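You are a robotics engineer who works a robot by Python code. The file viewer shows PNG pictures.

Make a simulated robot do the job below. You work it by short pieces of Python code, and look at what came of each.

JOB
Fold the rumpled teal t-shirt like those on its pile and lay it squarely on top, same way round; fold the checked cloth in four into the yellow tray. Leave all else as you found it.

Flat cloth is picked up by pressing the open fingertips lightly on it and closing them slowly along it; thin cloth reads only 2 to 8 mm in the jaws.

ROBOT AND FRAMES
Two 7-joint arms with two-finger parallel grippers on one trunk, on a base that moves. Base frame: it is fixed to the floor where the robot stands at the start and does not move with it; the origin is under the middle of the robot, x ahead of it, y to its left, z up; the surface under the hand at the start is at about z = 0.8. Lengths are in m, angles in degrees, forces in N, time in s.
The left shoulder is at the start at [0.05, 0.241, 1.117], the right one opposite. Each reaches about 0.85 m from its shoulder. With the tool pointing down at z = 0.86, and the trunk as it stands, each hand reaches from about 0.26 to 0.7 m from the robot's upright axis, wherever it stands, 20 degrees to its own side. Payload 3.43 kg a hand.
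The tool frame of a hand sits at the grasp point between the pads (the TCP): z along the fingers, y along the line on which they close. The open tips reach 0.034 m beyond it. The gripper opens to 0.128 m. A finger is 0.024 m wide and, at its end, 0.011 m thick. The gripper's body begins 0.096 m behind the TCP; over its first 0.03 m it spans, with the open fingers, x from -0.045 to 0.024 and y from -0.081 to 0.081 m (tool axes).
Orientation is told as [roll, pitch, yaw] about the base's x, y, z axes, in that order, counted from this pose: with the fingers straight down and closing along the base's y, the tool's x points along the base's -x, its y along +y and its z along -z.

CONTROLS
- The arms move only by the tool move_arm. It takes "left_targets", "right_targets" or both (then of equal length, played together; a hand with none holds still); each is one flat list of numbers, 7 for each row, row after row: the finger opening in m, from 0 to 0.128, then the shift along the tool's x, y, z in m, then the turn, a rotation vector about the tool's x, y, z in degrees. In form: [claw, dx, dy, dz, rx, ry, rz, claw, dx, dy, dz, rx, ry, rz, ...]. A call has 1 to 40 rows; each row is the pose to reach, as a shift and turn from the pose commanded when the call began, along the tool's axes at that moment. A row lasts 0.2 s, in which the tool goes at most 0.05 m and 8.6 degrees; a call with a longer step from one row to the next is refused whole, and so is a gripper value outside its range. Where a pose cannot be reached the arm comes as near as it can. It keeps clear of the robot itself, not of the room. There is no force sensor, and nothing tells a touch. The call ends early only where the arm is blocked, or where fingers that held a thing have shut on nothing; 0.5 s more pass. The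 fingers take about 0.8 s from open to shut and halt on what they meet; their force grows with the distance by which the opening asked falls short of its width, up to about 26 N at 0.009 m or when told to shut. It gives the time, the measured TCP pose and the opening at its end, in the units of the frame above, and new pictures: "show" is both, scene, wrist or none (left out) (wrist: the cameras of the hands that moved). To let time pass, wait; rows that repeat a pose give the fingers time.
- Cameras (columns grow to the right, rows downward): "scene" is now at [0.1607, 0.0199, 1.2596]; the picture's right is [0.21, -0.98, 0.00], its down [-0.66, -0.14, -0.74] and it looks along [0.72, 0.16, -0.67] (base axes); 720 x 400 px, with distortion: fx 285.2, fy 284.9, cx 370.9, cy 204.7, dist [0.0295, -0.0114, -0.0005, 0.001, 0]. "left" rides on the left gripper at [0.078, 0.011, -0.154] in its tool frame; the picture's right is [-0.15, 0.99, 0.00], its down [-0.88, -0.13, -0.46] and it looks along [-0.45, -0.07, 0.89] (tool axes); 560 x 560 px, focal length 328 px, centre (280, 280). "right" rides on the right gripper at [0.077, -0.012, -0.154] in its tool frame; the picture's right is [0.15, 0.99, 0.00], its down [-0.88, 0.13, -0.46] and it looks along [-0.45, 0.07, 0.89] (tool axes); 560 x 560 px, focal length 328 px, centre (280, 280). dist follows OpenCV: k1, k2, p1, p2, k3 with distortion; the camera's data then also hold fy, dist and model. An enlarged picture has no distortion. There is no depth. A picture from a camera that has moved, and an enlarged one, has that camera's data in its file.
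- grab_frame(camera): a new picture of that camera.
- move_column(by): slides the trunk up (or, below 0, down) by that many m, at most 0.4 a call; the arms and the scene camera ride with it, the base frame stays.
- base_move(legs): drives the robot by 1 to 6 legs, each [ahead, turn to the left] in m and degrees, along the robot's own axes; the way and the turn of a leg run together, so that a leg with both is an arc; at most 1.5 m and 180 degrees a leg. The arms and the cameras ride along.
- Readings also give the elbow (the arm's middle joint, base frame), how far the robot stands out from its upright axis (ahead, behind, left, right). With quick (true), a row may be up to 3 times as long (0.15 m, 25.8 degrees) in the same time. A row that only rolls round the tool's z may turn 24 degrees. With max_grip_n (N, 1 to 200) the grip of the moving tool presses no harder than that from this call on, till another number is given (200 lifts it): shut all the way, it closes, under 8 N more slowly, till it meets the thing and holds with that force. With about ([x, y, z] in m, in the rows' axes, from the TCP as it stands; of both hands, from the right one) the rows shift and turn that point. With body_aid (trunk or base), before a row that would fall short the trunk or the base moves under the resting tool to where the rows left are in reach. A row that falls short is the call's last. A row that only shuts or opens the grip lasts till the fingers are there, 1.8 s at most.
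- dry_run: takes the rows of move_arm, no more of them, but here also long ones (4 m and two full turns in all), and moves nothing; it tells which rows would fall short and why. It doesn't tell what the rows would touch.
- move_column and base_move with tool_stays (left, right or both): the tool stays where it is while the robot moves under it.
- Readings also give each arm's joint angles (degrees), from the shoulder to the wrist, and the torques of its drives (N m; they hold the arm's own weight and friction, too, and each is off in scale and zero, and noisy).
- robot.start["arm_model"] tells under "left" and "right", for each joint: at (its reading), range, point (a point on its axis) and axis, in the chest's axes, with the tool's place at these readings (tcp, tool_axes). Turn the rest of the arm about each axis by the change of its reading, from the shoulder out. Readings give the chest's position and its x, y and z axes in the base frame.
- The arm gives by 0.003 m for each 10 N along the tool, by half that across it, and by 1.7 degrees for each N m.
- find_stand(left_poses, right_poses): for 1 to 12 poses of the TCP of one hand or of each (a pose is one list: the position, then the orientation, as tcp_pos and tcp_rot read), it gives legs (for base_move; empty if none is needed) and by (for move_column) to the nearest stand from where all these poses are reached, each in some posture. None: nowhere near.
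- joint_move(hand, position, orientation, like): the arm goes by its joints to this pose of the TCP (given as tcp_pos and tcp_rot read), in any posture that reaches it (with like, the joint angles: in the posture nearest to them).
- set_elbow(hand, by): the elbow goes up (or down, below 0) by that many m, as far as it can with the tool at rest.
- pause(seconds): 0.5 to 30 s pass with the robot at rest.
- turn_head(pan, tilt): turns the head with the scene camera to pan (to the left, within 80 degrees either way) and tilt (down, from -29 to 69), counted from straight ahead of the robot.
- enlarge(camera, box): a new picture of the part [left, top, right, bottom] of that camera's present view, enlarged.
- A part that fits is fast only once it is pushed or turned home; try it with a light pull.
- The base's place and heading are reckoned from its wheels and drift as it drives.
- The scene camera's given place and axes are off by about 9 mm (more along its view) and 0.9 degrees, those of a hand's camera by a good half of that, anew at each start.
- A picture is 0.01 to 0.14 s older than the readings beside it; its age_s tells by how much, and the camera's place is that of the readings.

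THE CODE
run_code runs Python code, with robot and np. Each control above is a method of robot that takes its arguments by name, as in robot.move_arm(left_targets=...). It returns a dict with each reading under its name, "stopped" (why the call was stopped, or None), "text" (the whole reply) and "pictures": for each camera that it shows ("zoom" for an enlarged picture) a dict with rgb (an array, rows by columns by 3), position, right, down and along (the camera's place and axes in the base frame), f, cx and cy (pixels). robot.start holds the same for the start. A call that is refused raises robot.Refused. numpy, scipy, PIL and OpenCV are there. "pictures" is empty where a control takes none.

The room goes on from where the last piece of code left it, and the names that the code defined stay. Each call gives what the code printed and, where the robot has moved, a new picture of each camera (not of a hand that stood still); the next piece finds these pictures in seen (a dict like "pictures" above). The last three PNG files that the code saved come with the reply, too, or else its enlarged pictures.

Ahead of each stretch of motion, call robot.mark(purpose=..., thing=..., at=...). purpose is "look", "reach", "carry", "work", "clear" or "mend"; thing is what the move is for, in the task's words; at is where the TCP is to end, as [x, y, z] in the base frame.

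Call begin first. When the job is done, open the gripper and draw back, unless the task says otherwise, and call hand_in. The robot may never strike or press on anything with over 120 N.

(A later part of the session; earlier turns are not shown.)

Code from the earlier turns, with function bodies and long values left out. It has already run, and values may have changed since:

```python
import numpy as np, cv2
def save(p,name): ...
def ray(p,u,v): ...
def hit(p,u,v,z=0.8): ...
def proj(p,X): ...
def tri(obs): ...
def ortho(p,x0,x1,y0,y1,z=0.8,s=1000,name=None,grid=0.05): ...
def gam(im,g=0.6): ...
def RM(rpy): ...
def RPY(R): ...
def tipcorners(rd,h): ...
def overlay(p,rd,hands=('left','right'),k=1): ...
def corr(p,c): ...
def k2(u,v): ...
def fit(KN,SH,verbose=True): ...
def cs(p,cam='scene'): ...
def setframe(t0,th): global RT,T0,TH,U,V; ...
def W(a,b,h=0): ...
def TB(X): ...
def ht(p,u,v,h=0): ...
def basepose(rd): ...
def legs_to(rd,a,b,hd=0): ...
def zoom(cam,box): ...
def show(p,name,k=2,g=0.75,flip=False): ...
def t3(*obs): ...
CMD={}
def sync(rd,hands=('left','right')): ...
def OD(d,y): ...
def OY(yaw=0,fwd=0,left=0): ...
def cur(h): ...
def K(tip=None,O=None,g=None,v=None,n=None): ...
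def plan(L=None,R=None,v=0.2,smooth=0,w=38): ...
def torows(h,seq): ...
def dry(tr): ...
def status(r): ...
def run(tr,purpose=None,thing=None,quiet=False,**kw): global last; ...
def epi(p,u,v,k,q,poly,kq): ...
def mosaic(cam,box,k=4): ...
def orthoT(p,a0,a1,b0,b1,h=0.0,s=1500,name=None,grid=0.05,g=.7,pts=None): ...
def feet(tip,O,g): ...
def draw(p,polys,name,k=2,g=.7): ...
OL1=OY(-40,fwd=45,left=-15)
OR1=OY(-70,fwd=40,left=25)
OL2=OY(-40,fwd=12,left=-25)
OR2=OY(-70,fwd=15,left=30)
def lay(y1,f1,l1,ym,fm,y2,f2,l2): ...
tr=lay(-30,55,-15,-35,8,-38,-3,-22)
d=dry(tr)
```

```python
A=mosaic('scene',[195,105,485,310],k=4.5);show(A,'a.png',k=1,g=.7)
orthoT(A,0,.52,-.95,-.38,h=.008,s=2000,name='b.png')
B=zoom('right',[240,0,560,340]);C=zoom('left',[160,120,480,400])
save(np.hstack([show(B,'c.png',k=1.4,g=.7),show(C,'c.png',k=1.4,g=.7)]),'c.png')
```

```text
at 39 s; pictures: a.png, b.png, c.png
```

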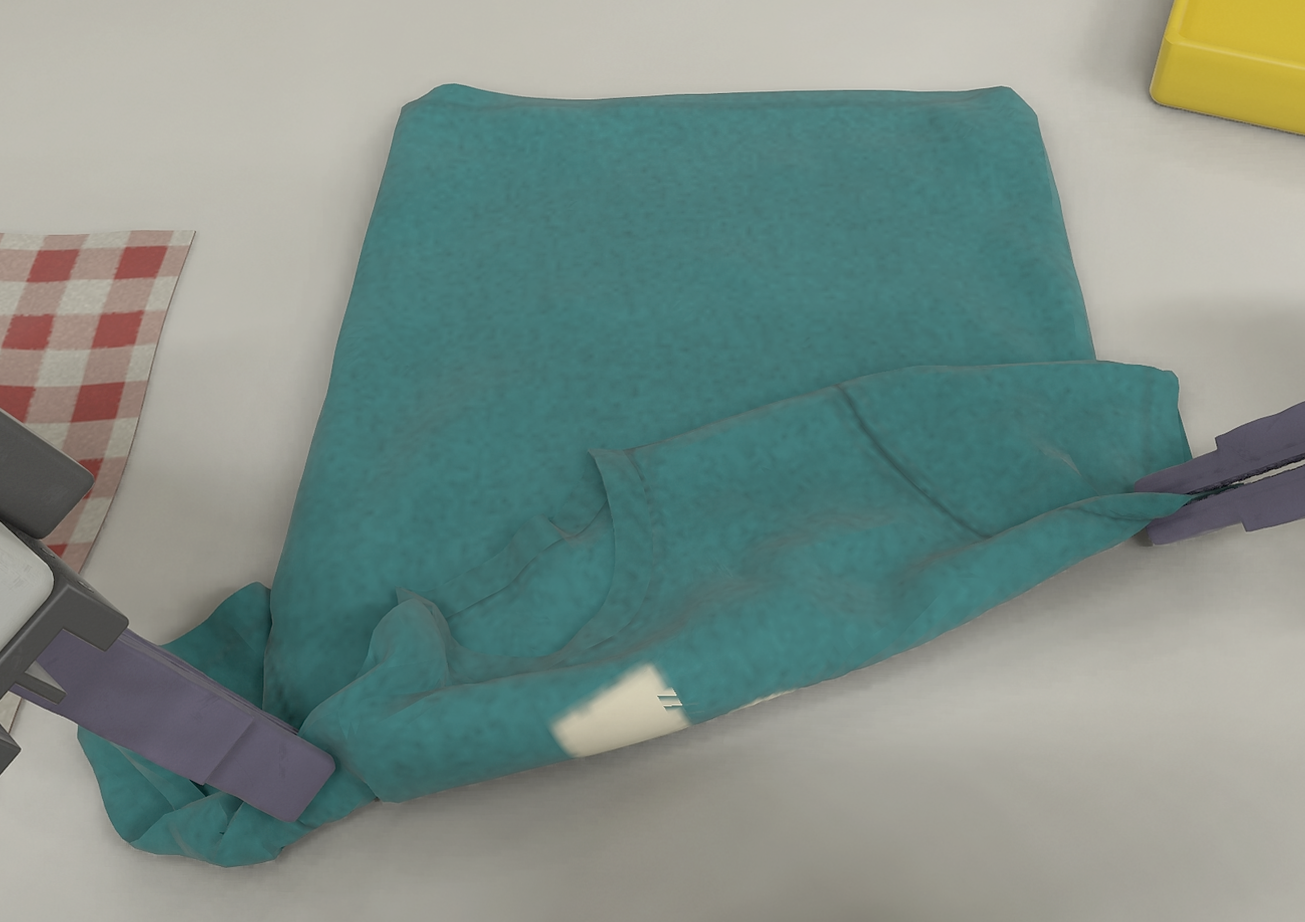

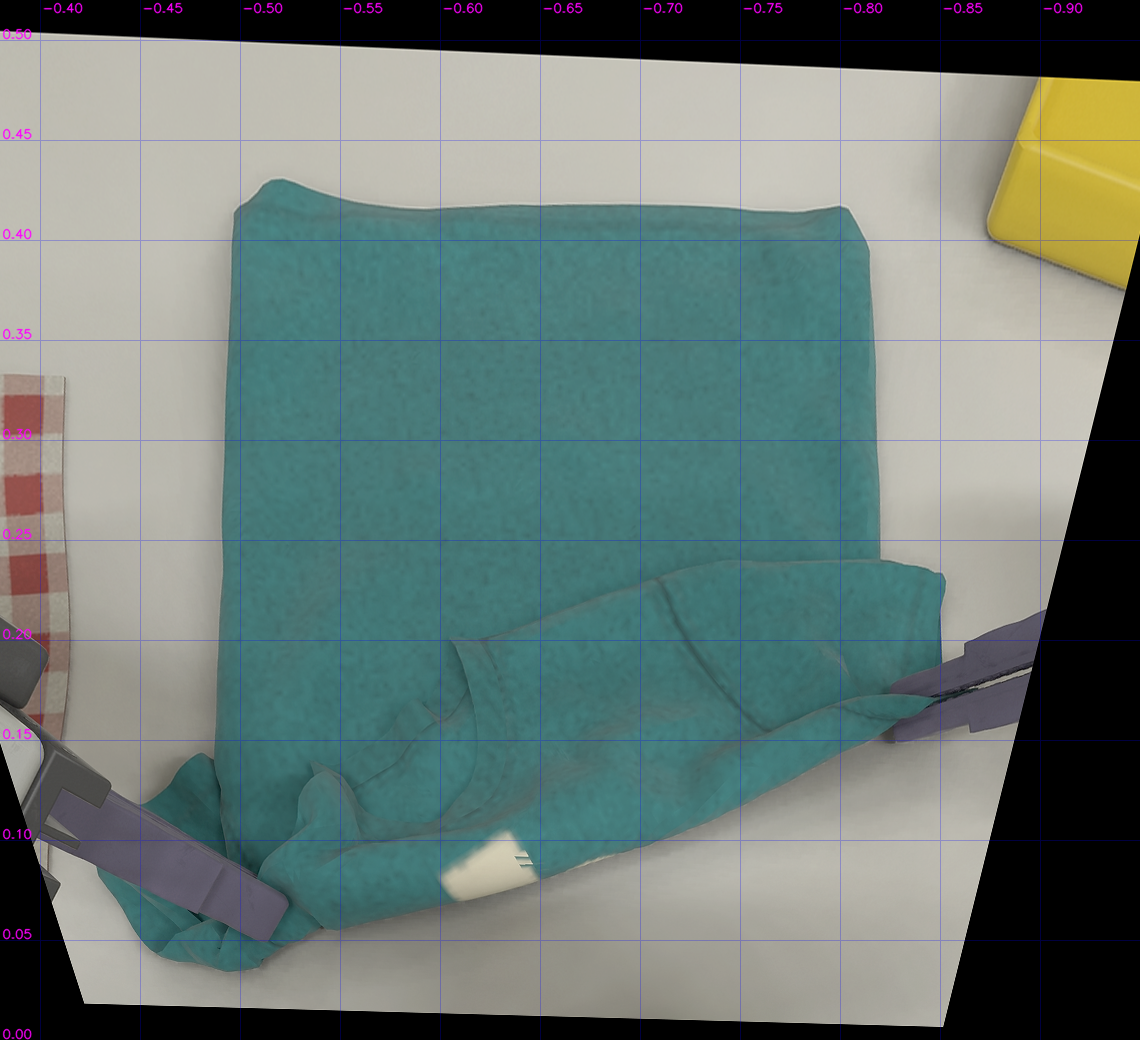

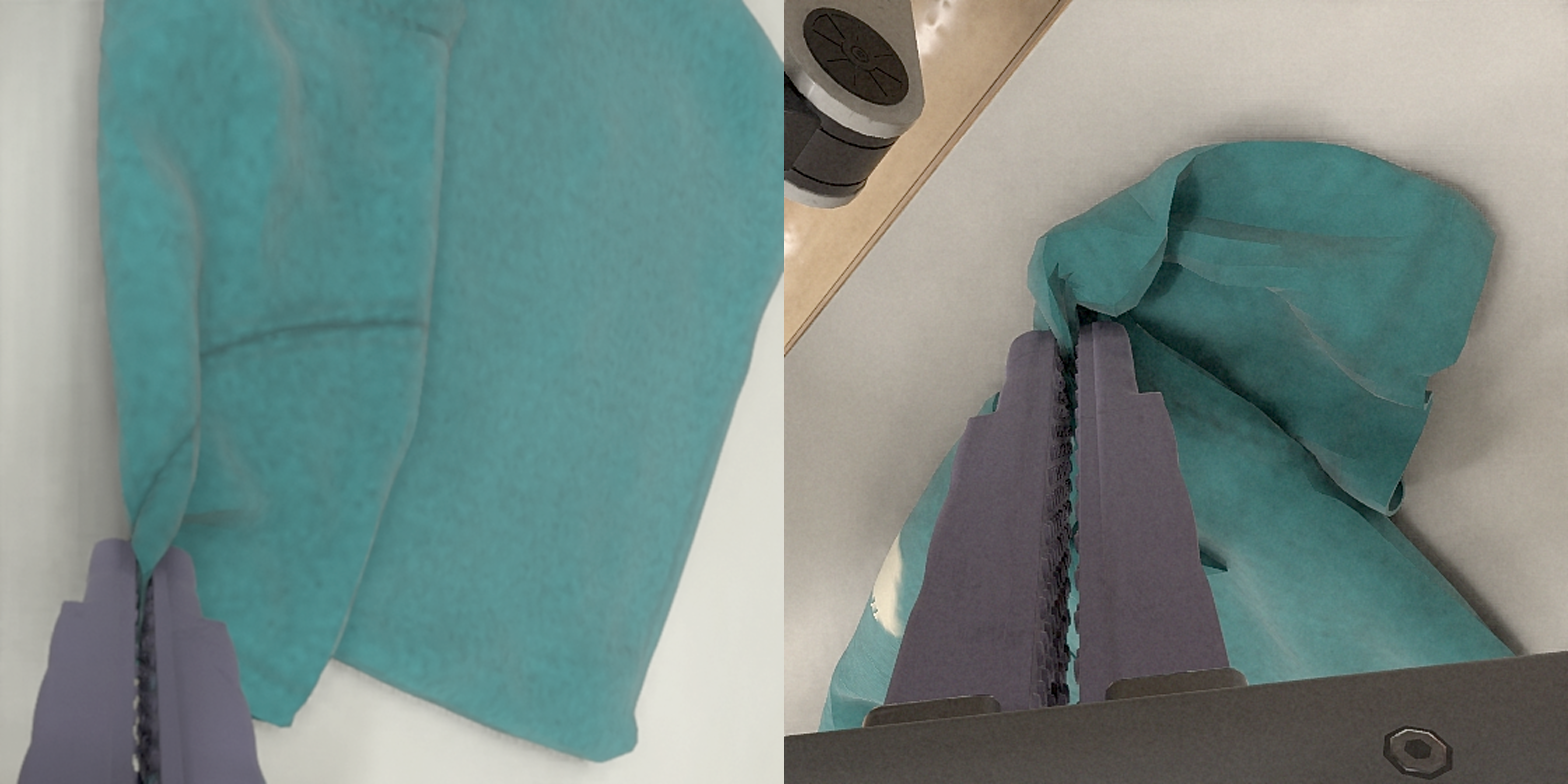

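```python
def patch(p,a,b,h,sz=0.03,s=1200):
    n=int(sz*s);g=(np.arange(n)-(n-1)/2)/s;X,Y=np.meshgrid(g,g,indexing='ij')
    uv=proj(p,W(a,b,h)+X.reshape(-1,1)*U+Y.reshape(-1,1)*V).astype(np.float32)
    if 'gray' not in p: p['gray']=cv2.GaussianBlur(np.asarray(p['rgb'])[...,1].astype(np.float32),(0,0),0.8)
    im=cv2.remap(p['gray'],uv[:,0].reshape(n,n),uv[:,1].reshape(n,n),cv2.INTER_LINEAR)
    im=cv2.GaussianBlur(im,(0,0),1.0)-cv2.GaussianBlur(im,(0,0),4);im-=im.mean();return im/(np.linalg.norm(im)+1e-6)
def height(p,q,a,b,hs=np.arange(-.008,.04,.0005),sz=.03):
    sc=[(patch(p,a,b,h,sz)*patch(q,a,b,h,sz)).sum() for h in hs];i=int(np.argmax(sc));return round(float(hs[i]),4),round(float(sc[i]),2)
print('seam end',t3((A,840,385,1),(B,428,323,1.4)),'seam low',t3((A,980,537,1),(B,203,355,1.4)),'cuff',t3((A,1176,374,1),(B,292,725,1.4)))
for ab in[(0.26,-0.70),(0.26,-0.75),(0.30,-0.72),(0.35,-0.74),(0.39,-0.76),(0.205,-0.70),(0.21,-0.74),(0.18,-0.70),(0.2,-0.79)]: print(ab,height(A,B,*ab))
Z=zoom('scene',[265,112,355,150]);Z2=zoom('scene',[350,112,440,150])
save(np.vstack([show(Z,'a.png',k=1.7,g=.6)[100:560],show(Z2,'a.png',k=1.7,g=.6)[100:560]]),'a.png')
Z=zoom('right',[420,150,560,340]);show(Z,'b.png',k=1.5,g=.6)
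```

```text
seam end (array([ 0.2246, -0.7097,  0.016 ]), np.float64(0.0002)) seam low (array([ 0.1542, -0.7607,  0.0111]), np.float64(0.0015)) cuff (array([ 0.2241, -0.849 ,  0.0188]), np.float64(0.0007))
(0.26, -0.7) (0.005, 0.84)
(0.26, -0.75) (0.005, 0.9)
(0.3, -0.72) (0.0045, 0.85)
(0.35, -0.74) (0.0065, 0.76)
(0.39, -0.76) (0.0085, 0.63)
(0.205, -0.7) (0.0135, 0.69)
(0.21, -0.74) (0.0105, 0.65)
(0.18, -0.7) (0.01, 0.68)
(0.2, -0.79) (0.016, 0.61)
at 39 s; pictures: a.png, b.png
```

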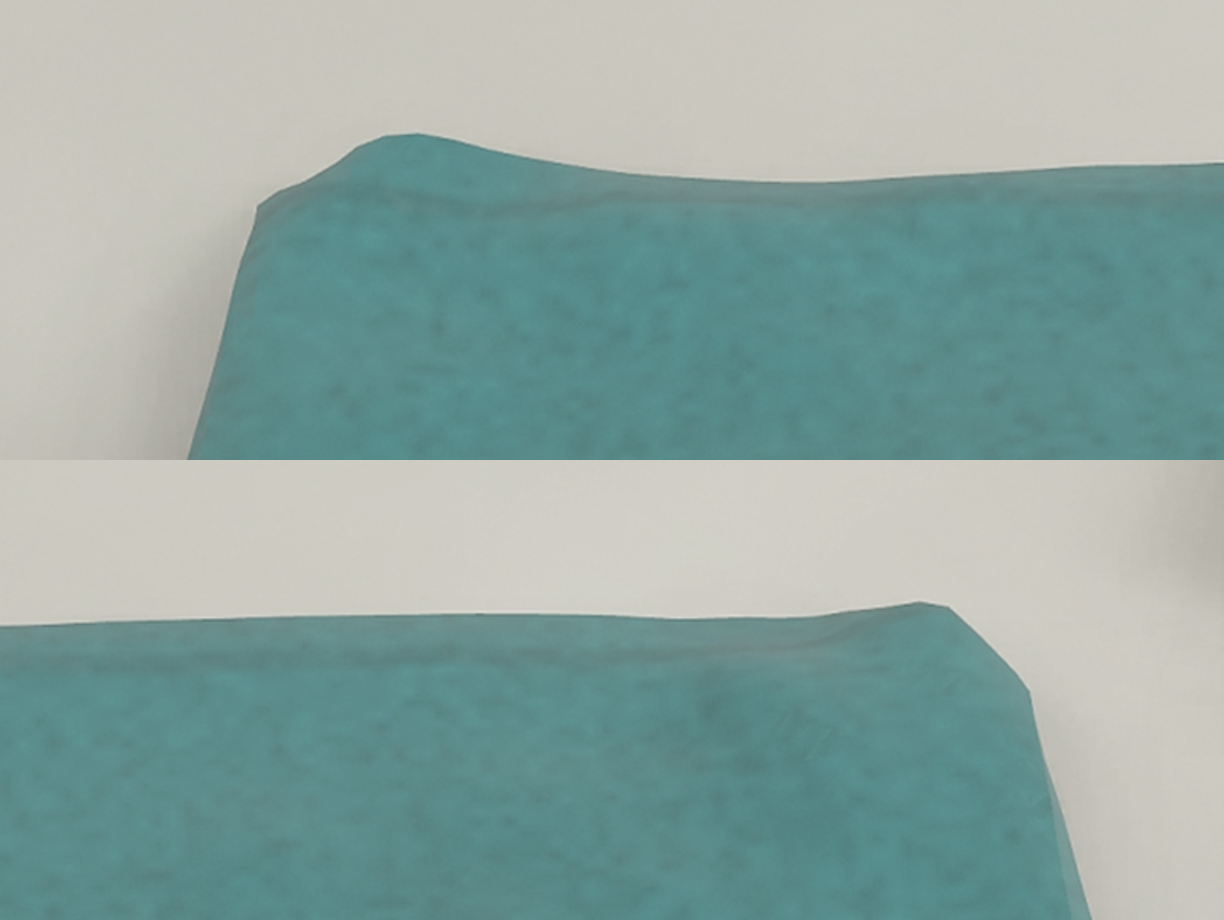

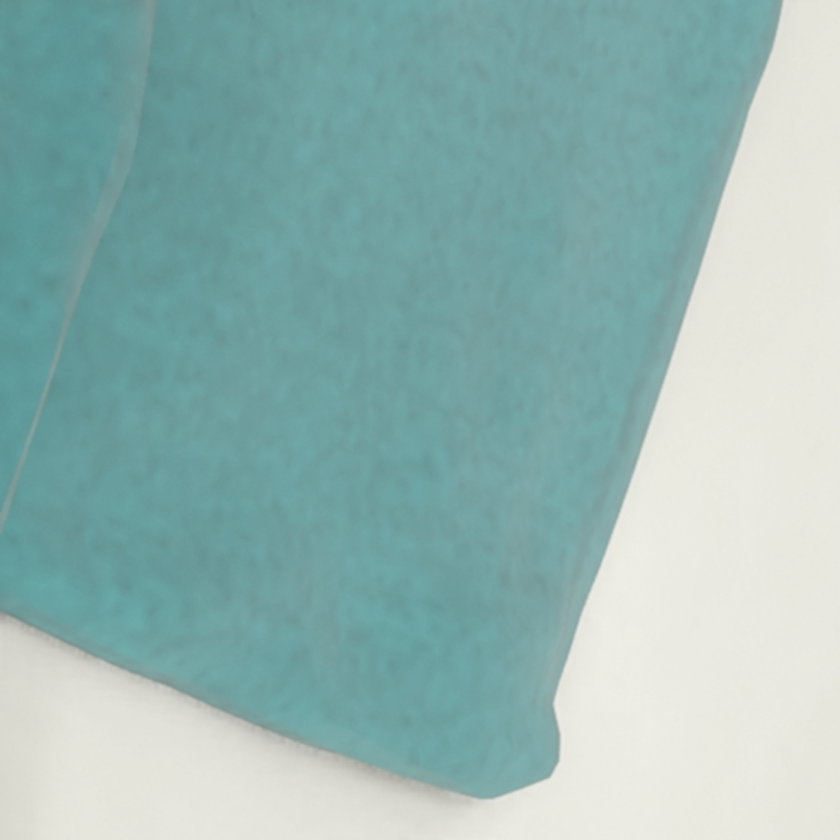

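```python
p,O,g=cur('right')
nrm=np.array([0.96,0.27,0]);OR3=OY(-74)
gr=np.array([0.2246,-0.7097,0])-nrm*0.010+np.array([.27,-.96,0])*0.004
run(plan(R=[K(g=0.02,n=2)]),'clear','rumpled teal t-shirt (sleeve)',quiet=True)
tr=plan(R=[K(p-O[:,2]*0.035+[0,0,.01],g=0.024,v=0.12),K([0.19,-0.79,0.08],OY(-73,fwd=6,left=12),0.034),K(gr+[0,0,.04],OR3,0.034)],v=0.16,smooth=2)
d=dry(tr)
r=run(tr,'reach','rumpled teal t-shirt (right shoulder)')
B=zoom('right',[150,90,430,360]);draw(B,feet(gr+[0,0,.008],OR3,.034),'a.png')
```

```text
rows 8 | every row is in reach
left tip [ 0.0602 -0.5151  0.0207] err [ 0.2 -0.   0.6] open 0.0038 q [77.8, 73.7, -88.1, 135.2, -85.9, 67.4, -158.3] tq [6.64, 0.95, 4.91, 2.01, 0.23, -0.21, 0.15]
right tip [ 0.216  -0.7166  0.0405] err [-0.2 -0.2  0.5] open 0.0344 q [103.1, 12.6, -108.5, 88.0, -76.4, 75.4, -35.6] tq [12.92, -0.25, 5.89, -0.7, 0.16, -0.02, 0.03]
at 42 s; pictures: scene, right, a.png
```

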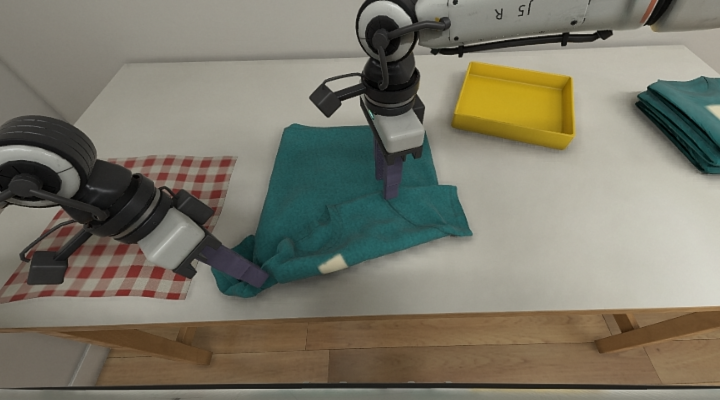

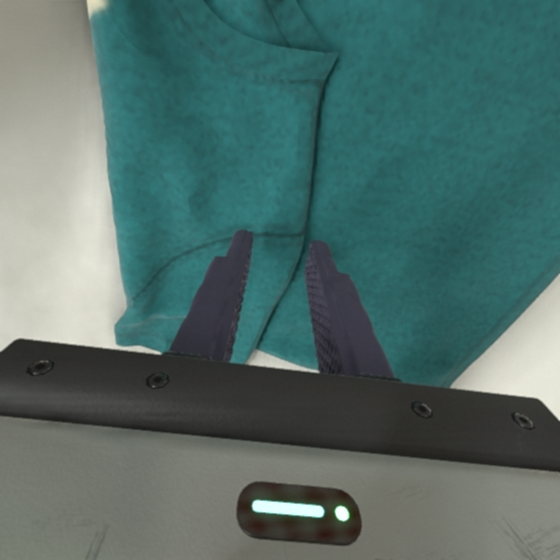

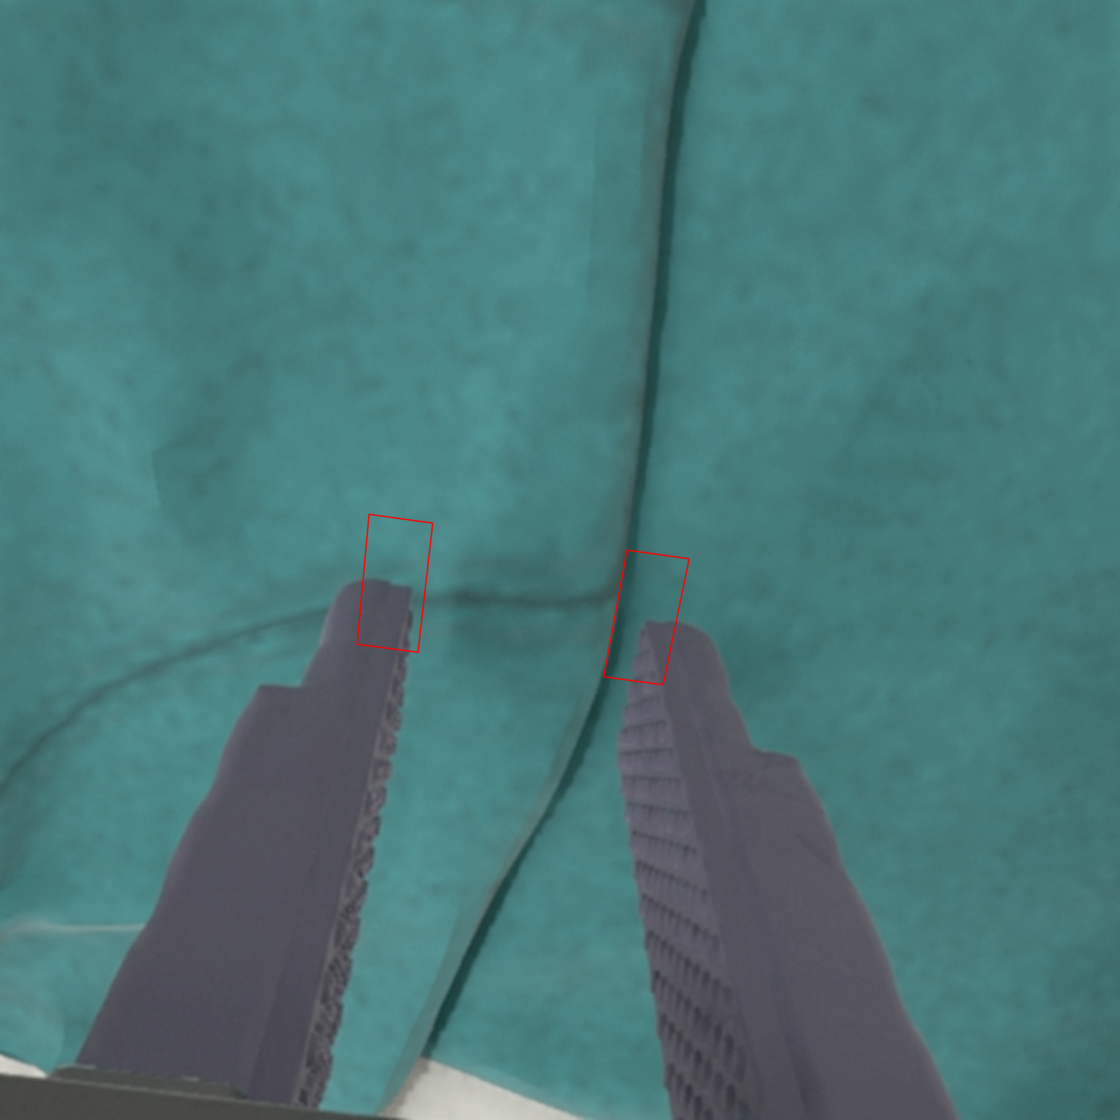

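```python
gr=gr+nrm*0.006
r=run(plan(R=[K(gr+[0,0,.018],v=0.1),K(gr+[0,0,.0075],v=0.05)]),'reach','rumpled teal t-shirt (right shoulder)')
r=run(plan(R=[K(g=0.0,n=5)]))
r=run(plan(R=[K(gr+[-.012,-.004,.055],v=0.1)]),'work','rumpled teal t-shirt (right shoulder)')
B=zoom('right',[100,60,460,400]);show(B,'a.png',k=1.6,g=.7)
A=zoom('scene',[300,140,490,260]);show(A,'b.png',k=1.6,g=.7)
```

```text
left tip [ 0.0603 -0.5149  0.0206] err [0.3 0.2 0.5] open 0.0038 q [77.8, 73.7, -88.1, 135.2, -85.9, 67.4, -158.3] tq [6.96, 0.5, 5.4, 1.86, 0.29, -0.22, 0.13]
right tip [ 0.222  -0.715   0.0078] err [ 0.2 -0.5  0.3] open 0.0344 q [100.4, 11.3, -111.4, 85.8, -77.7, 71.8, -36.6] tq [12.85, -0.69, 5.37, -0.29, -0.01, -0.05, 0.12]
left tip [ 0.0603 -0.5149  0.0206] err [0.3 0.2 0.5] open 0.0038 q [77.8, 73.7, -88.1, 135.2, -85.9, 67.4, -158.3] tq [7.07, 0.48, 5.04, 1.9, 0.28, -0.2, 0.13]
right tip [ 0.2216 -0.7151  0.0079] err [-0.2 -0.5  0.4] open 0.0027 q [100.4, 11.3, -111.3, 85.8, -77.7, 71.8, -36.6] tq [13.55, -0.66, 5.29, -0.35, 0.0, 0.08, 0.04]
left tip [ 0.0604 -0.5148  0.0205] err [0.4 0.2 0.4] open 0.0038 q [77.8, 73.7, -88.1, 135.2, -85.9, 67.4, -158.3] tq [7.3, 0.67, 4.81, 2.3, 0.28, -0.25, 0.16]
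right tip [ 0.2098 -0.7185  0.0552] err [-0.   0.   0.2] open 0.0027 q [105.2, 13.7, -108.2, 90.0, -74.6, 75.9, -35.2] tq [12.78, -0.87, 5.73, -1.08, 0.13, 0.18, 0.01]
at 52 s; pictures: scene, right, a.png, b.png
```

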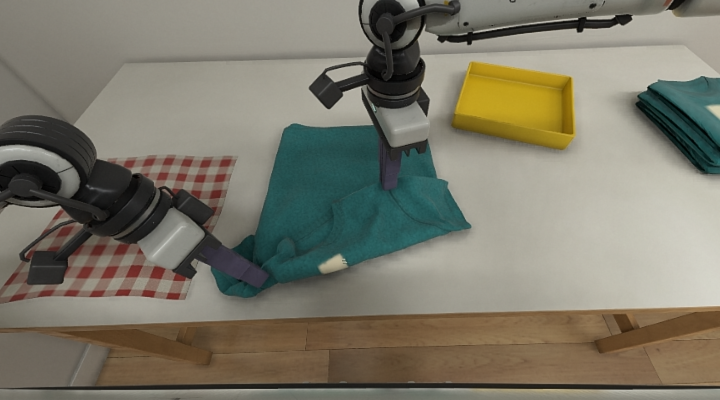

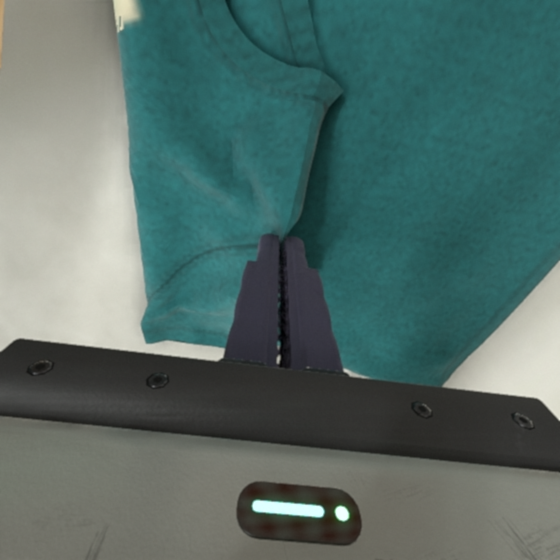

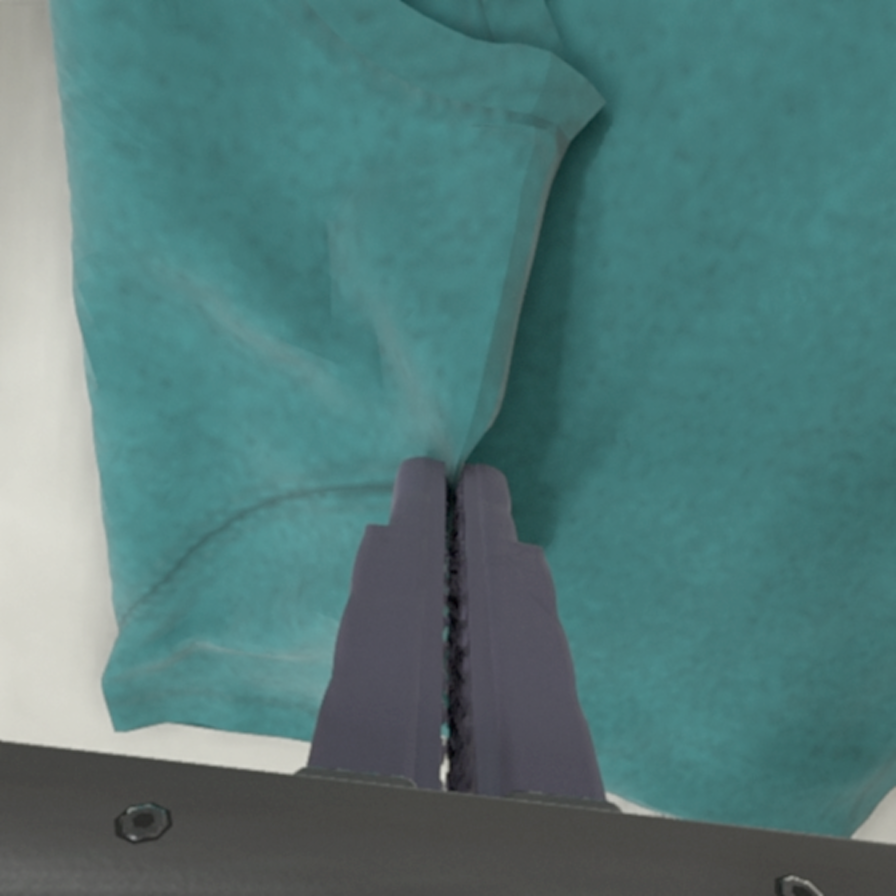

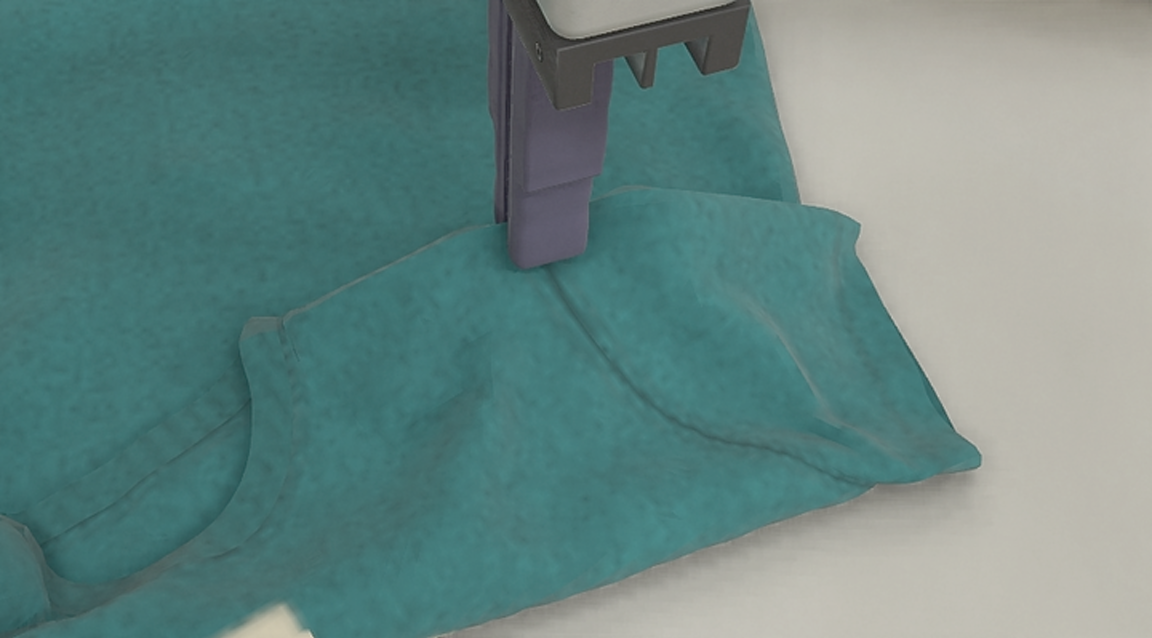

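```python
tr=plan(L=[K([0.065,-0.515,0.04]),K([0.06,-0.512,0.06],OY(-42,fwd=-3,left=-18)),K([0.045,-0.51,0.045]),K([0.035,-0.508,0.018],OY(-46,fwd=-3,left=-15))],
        R=[K([0.17,-0.745,0.10],OY(-80,fwd=3)),K([0.105,-0.78,0.105],OY(-88,fwd=5)),K([0.055,-0.80,0.06],OY(-93,fwd=6)),K([0.032,-0.806,0.018],OY(-95,fwd=6),v=0.08)],v=0.13,smooth=2)
print(np.round([np.linalg.norm(a[0]-b[0]) for a,b in zip(tr['left'],tr['right'])],3))
d=dry(tr)
if 'every row' in d['text']:
    r=run(tr,'work','rumpled teal t-shirt')
    A=mosaic('scene',[170,105,530,330],k=3.8);show(A,'a.png',k=1,g=.7)
    orthoT(A,-.03,.47,-1.0,-.36,h=.006,s=1800,name='b.png')
```

```text
[0.255 0.257 0.259 0.263 0.268 0.274 0.279 0.284 0.289 0.292 0.294 0.296 0.298]
rows 13 | every row is in reach
left tip [ 0.0355 -0.5083  0.0184] err [ 0.5 -0.3  0.4] open 0.0038 q [80.7, 71.0, -90.4, 140.8, -91.0, 73.4, -155.9] tq [7.37, 0.63, 4.61, 1.86, 0.0, 0.27, 0.13]
right tip [ 0.0314 -0.8052  0.018 ] err [-0.5  0.7  0. ] open 0.0027 q [111.9, 30.1, -118.3, 141.5, -97.3, 66.4, 23.1] tq [9.42, -0.71, 3.33, 1.3, 0.18, 0.55, 0.06]
at 55 s; pictures: scene, right, left, a.png, b.png
```

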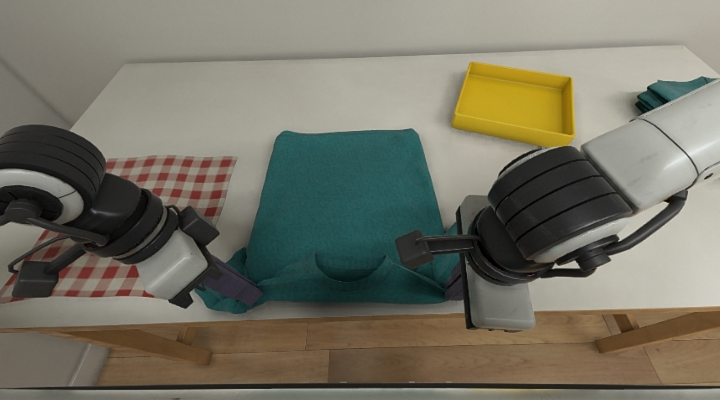

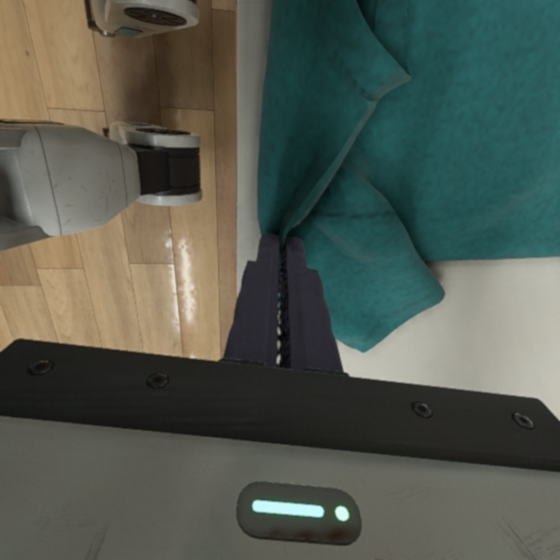

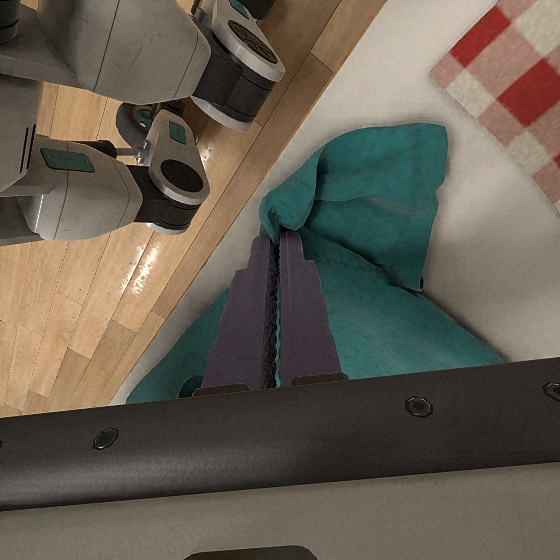

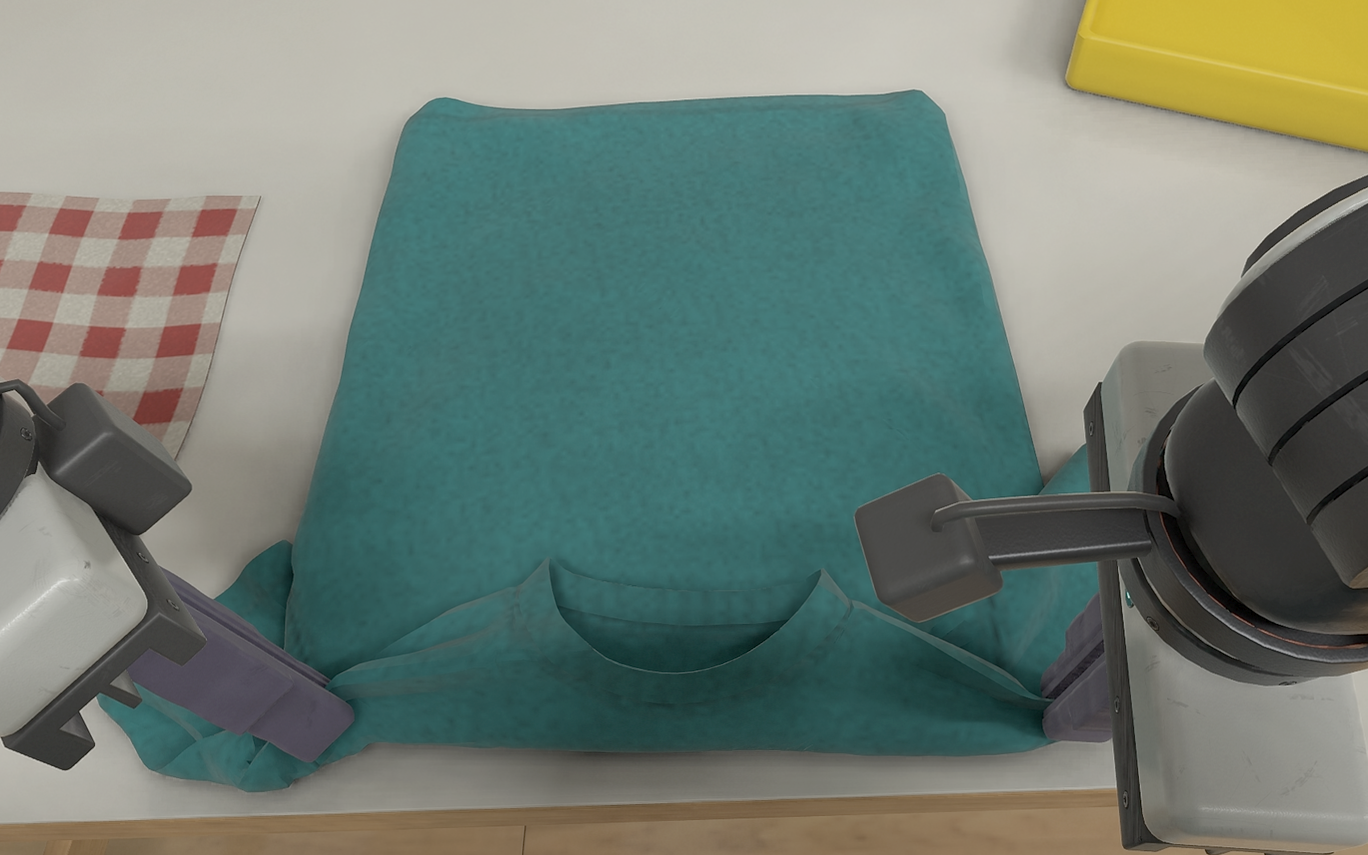

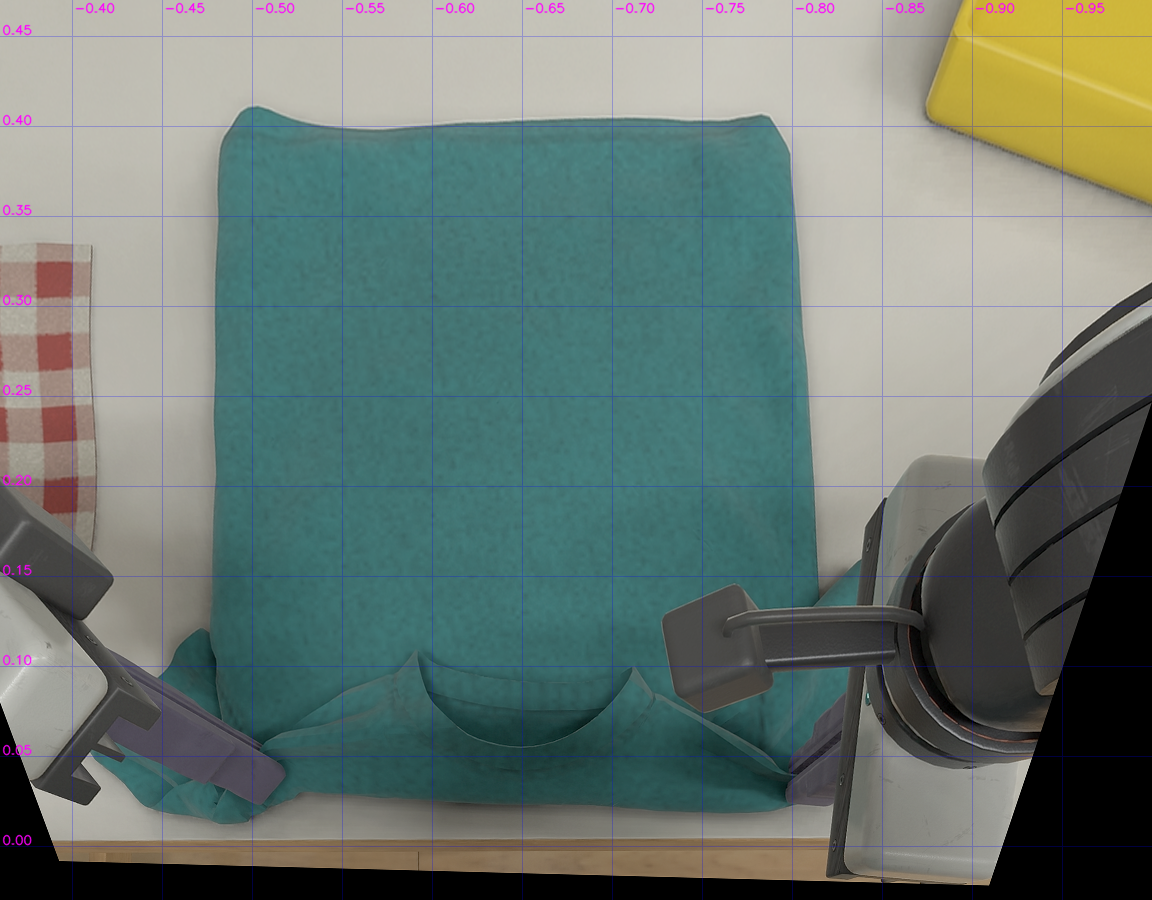

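```python
B=zoom('right',[230,0,460,230]);show(B,'a.png',k=2,g=.7)
C=zoom('left',[110,100,480,400]);show(C,'b.png',k=2,g=.7)
SRf=cs(seen['right'],'right')
print('neck R',t3((A,822,568,1),(SRf,411,78,1)),'band',t3((A,850,603,1),(SRf,375,99,1)))
print('neck L',[np.round(ht(A,550,557,h),3) for h in(.04,.05,.06)])
print('R cuff',ht(SRf,445,295,.008),ht(SRf,365,351,.008),ht(SRf,425,261,.005))
SLf=cs(seen['left'],'left');print('L cuff',ht(SLf,445,126,.008),ht(SLf,424,290,.008),t3((A,100,700,1),(SLf,445,126,1)),t3((A,288,541,1),(SLf,422,291,1)))
```

```text
neck R (array([ 0.0873, -0.7105,  0.0336]), np.float64(0.0001)) band (array([ 0.0693, -0.7205,  0.0398]), np.float64(0.0001))
neck L [array([ 0.093, -0.6  ,  0.04 ]), array([ 0.088, -0.602,  0.05 ]), array([ 0.083, -0.604,  0.06 ])]
R cuff [ 0.1589 -0.8416  0.008 ] [ 0.1063 -0.8924  0.008 ] [ 0.1377 -0.8157  0.005 ]
L cuff [ 0.057  -0.4083  0.008 ] [ 0.1216 -0.476   0.008 ] (array([ 0.0558, -0.4084,  0.0006]), np.float64(0.0034)) (array([ 0.1186, -0.4761,  0.0107]), np.float64(0.0007))
at 55 s; pictures: a.png, b.png
```

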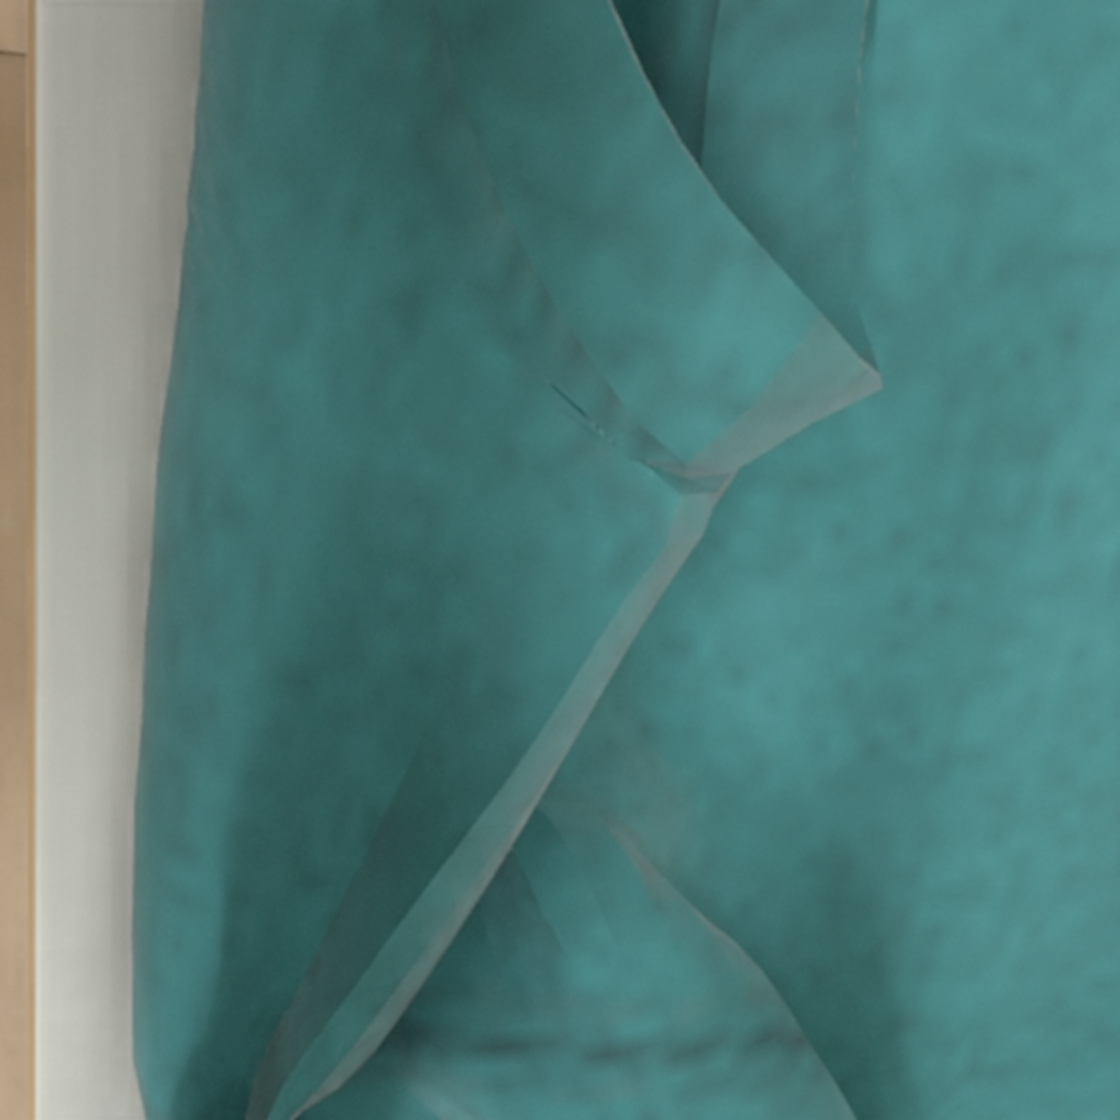

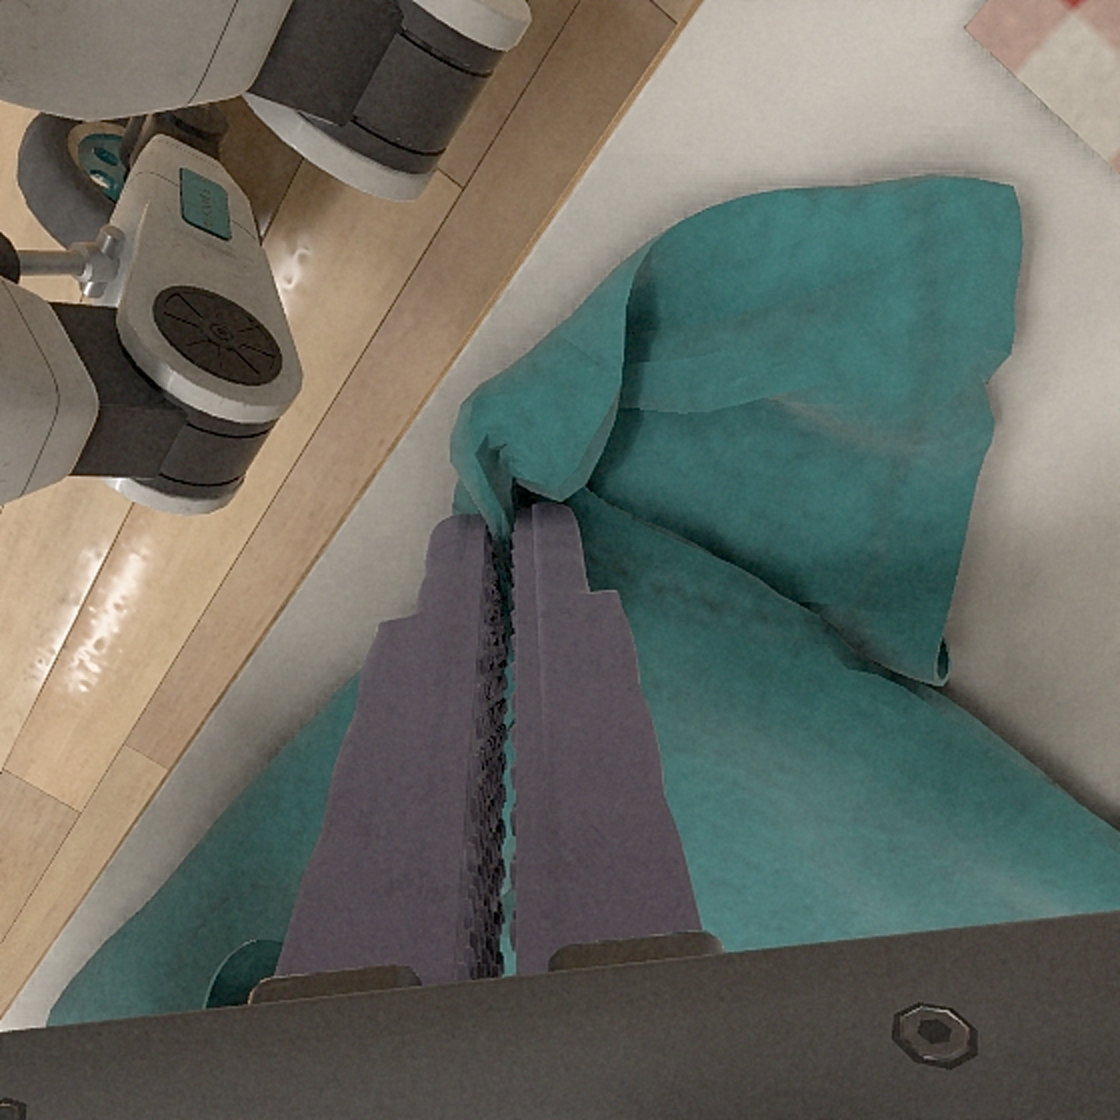

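```python
tr=plan(L=[K([-0.01,-0.51,0.012],OY(-46,fwd=-12,left=-14)),K([-0.042,-0.512,-0.02],OY(-46,fwd=-16,left=-12))],
        R=[K([-0.012,-0.81,0.012],OY(-92,fwd=-6,left=3)),K([-0.042,-0.812,-0.02],OY(-90,fwd=-12,left=5))],v=0.08,smooth=1)
d=dry(tr)
if 'every row' in d['text']:
    r=run(tr,'work','rumpled teal t-shirt')
```

```text
rows 6 | every row is in reach
left tip [-0.0423 -0.5124 -0.0203] err [-0.4 -0.4 -0.3] open 0.0038 q [73.8, 67.0, -95.1, 142.1, -91.2, 75.0, -151.7] tq [6.18, 1.75, 3.91, 3.01, 0.16, 0.19, 0.12]
right tip [-0.0422 -0.8114 -0.0197] err [-0.2  0.6  0.3] open 0.0027 q [103.5, 37.2, -122.6, 140.4, -89.7, 59.5, 5.9] tq [8.22, -2.25, 3.43, 1.97, 0.39, 0.38, 0.02]
at 57 s; pictures: scene, right, left
```

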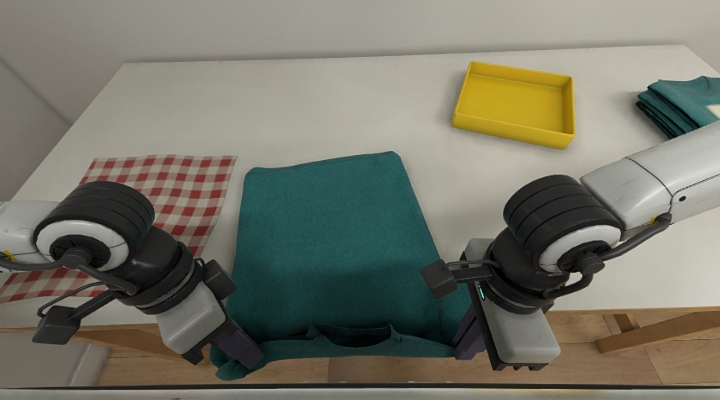

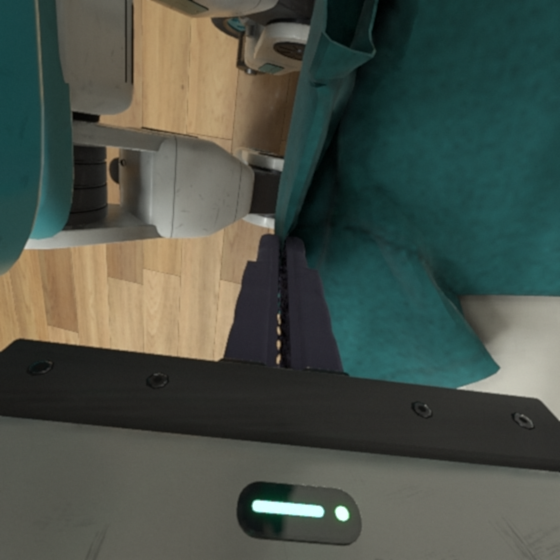

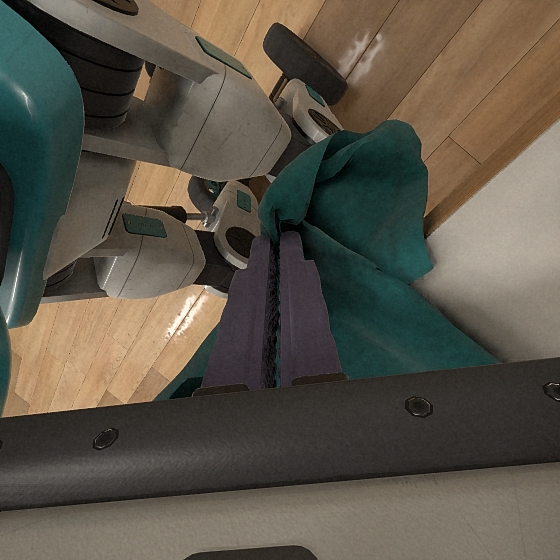

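```python
A=mosaic('scene',[215,135,425,215],k=6);show(A,'a.png',k=1,g=.65)
orthoT(A,.22,.40,-.82,-.38,h=.006,s=3000,name='b.png',grid=.02)
```

```text
at 57 s; pictures: a.png, b.png
```

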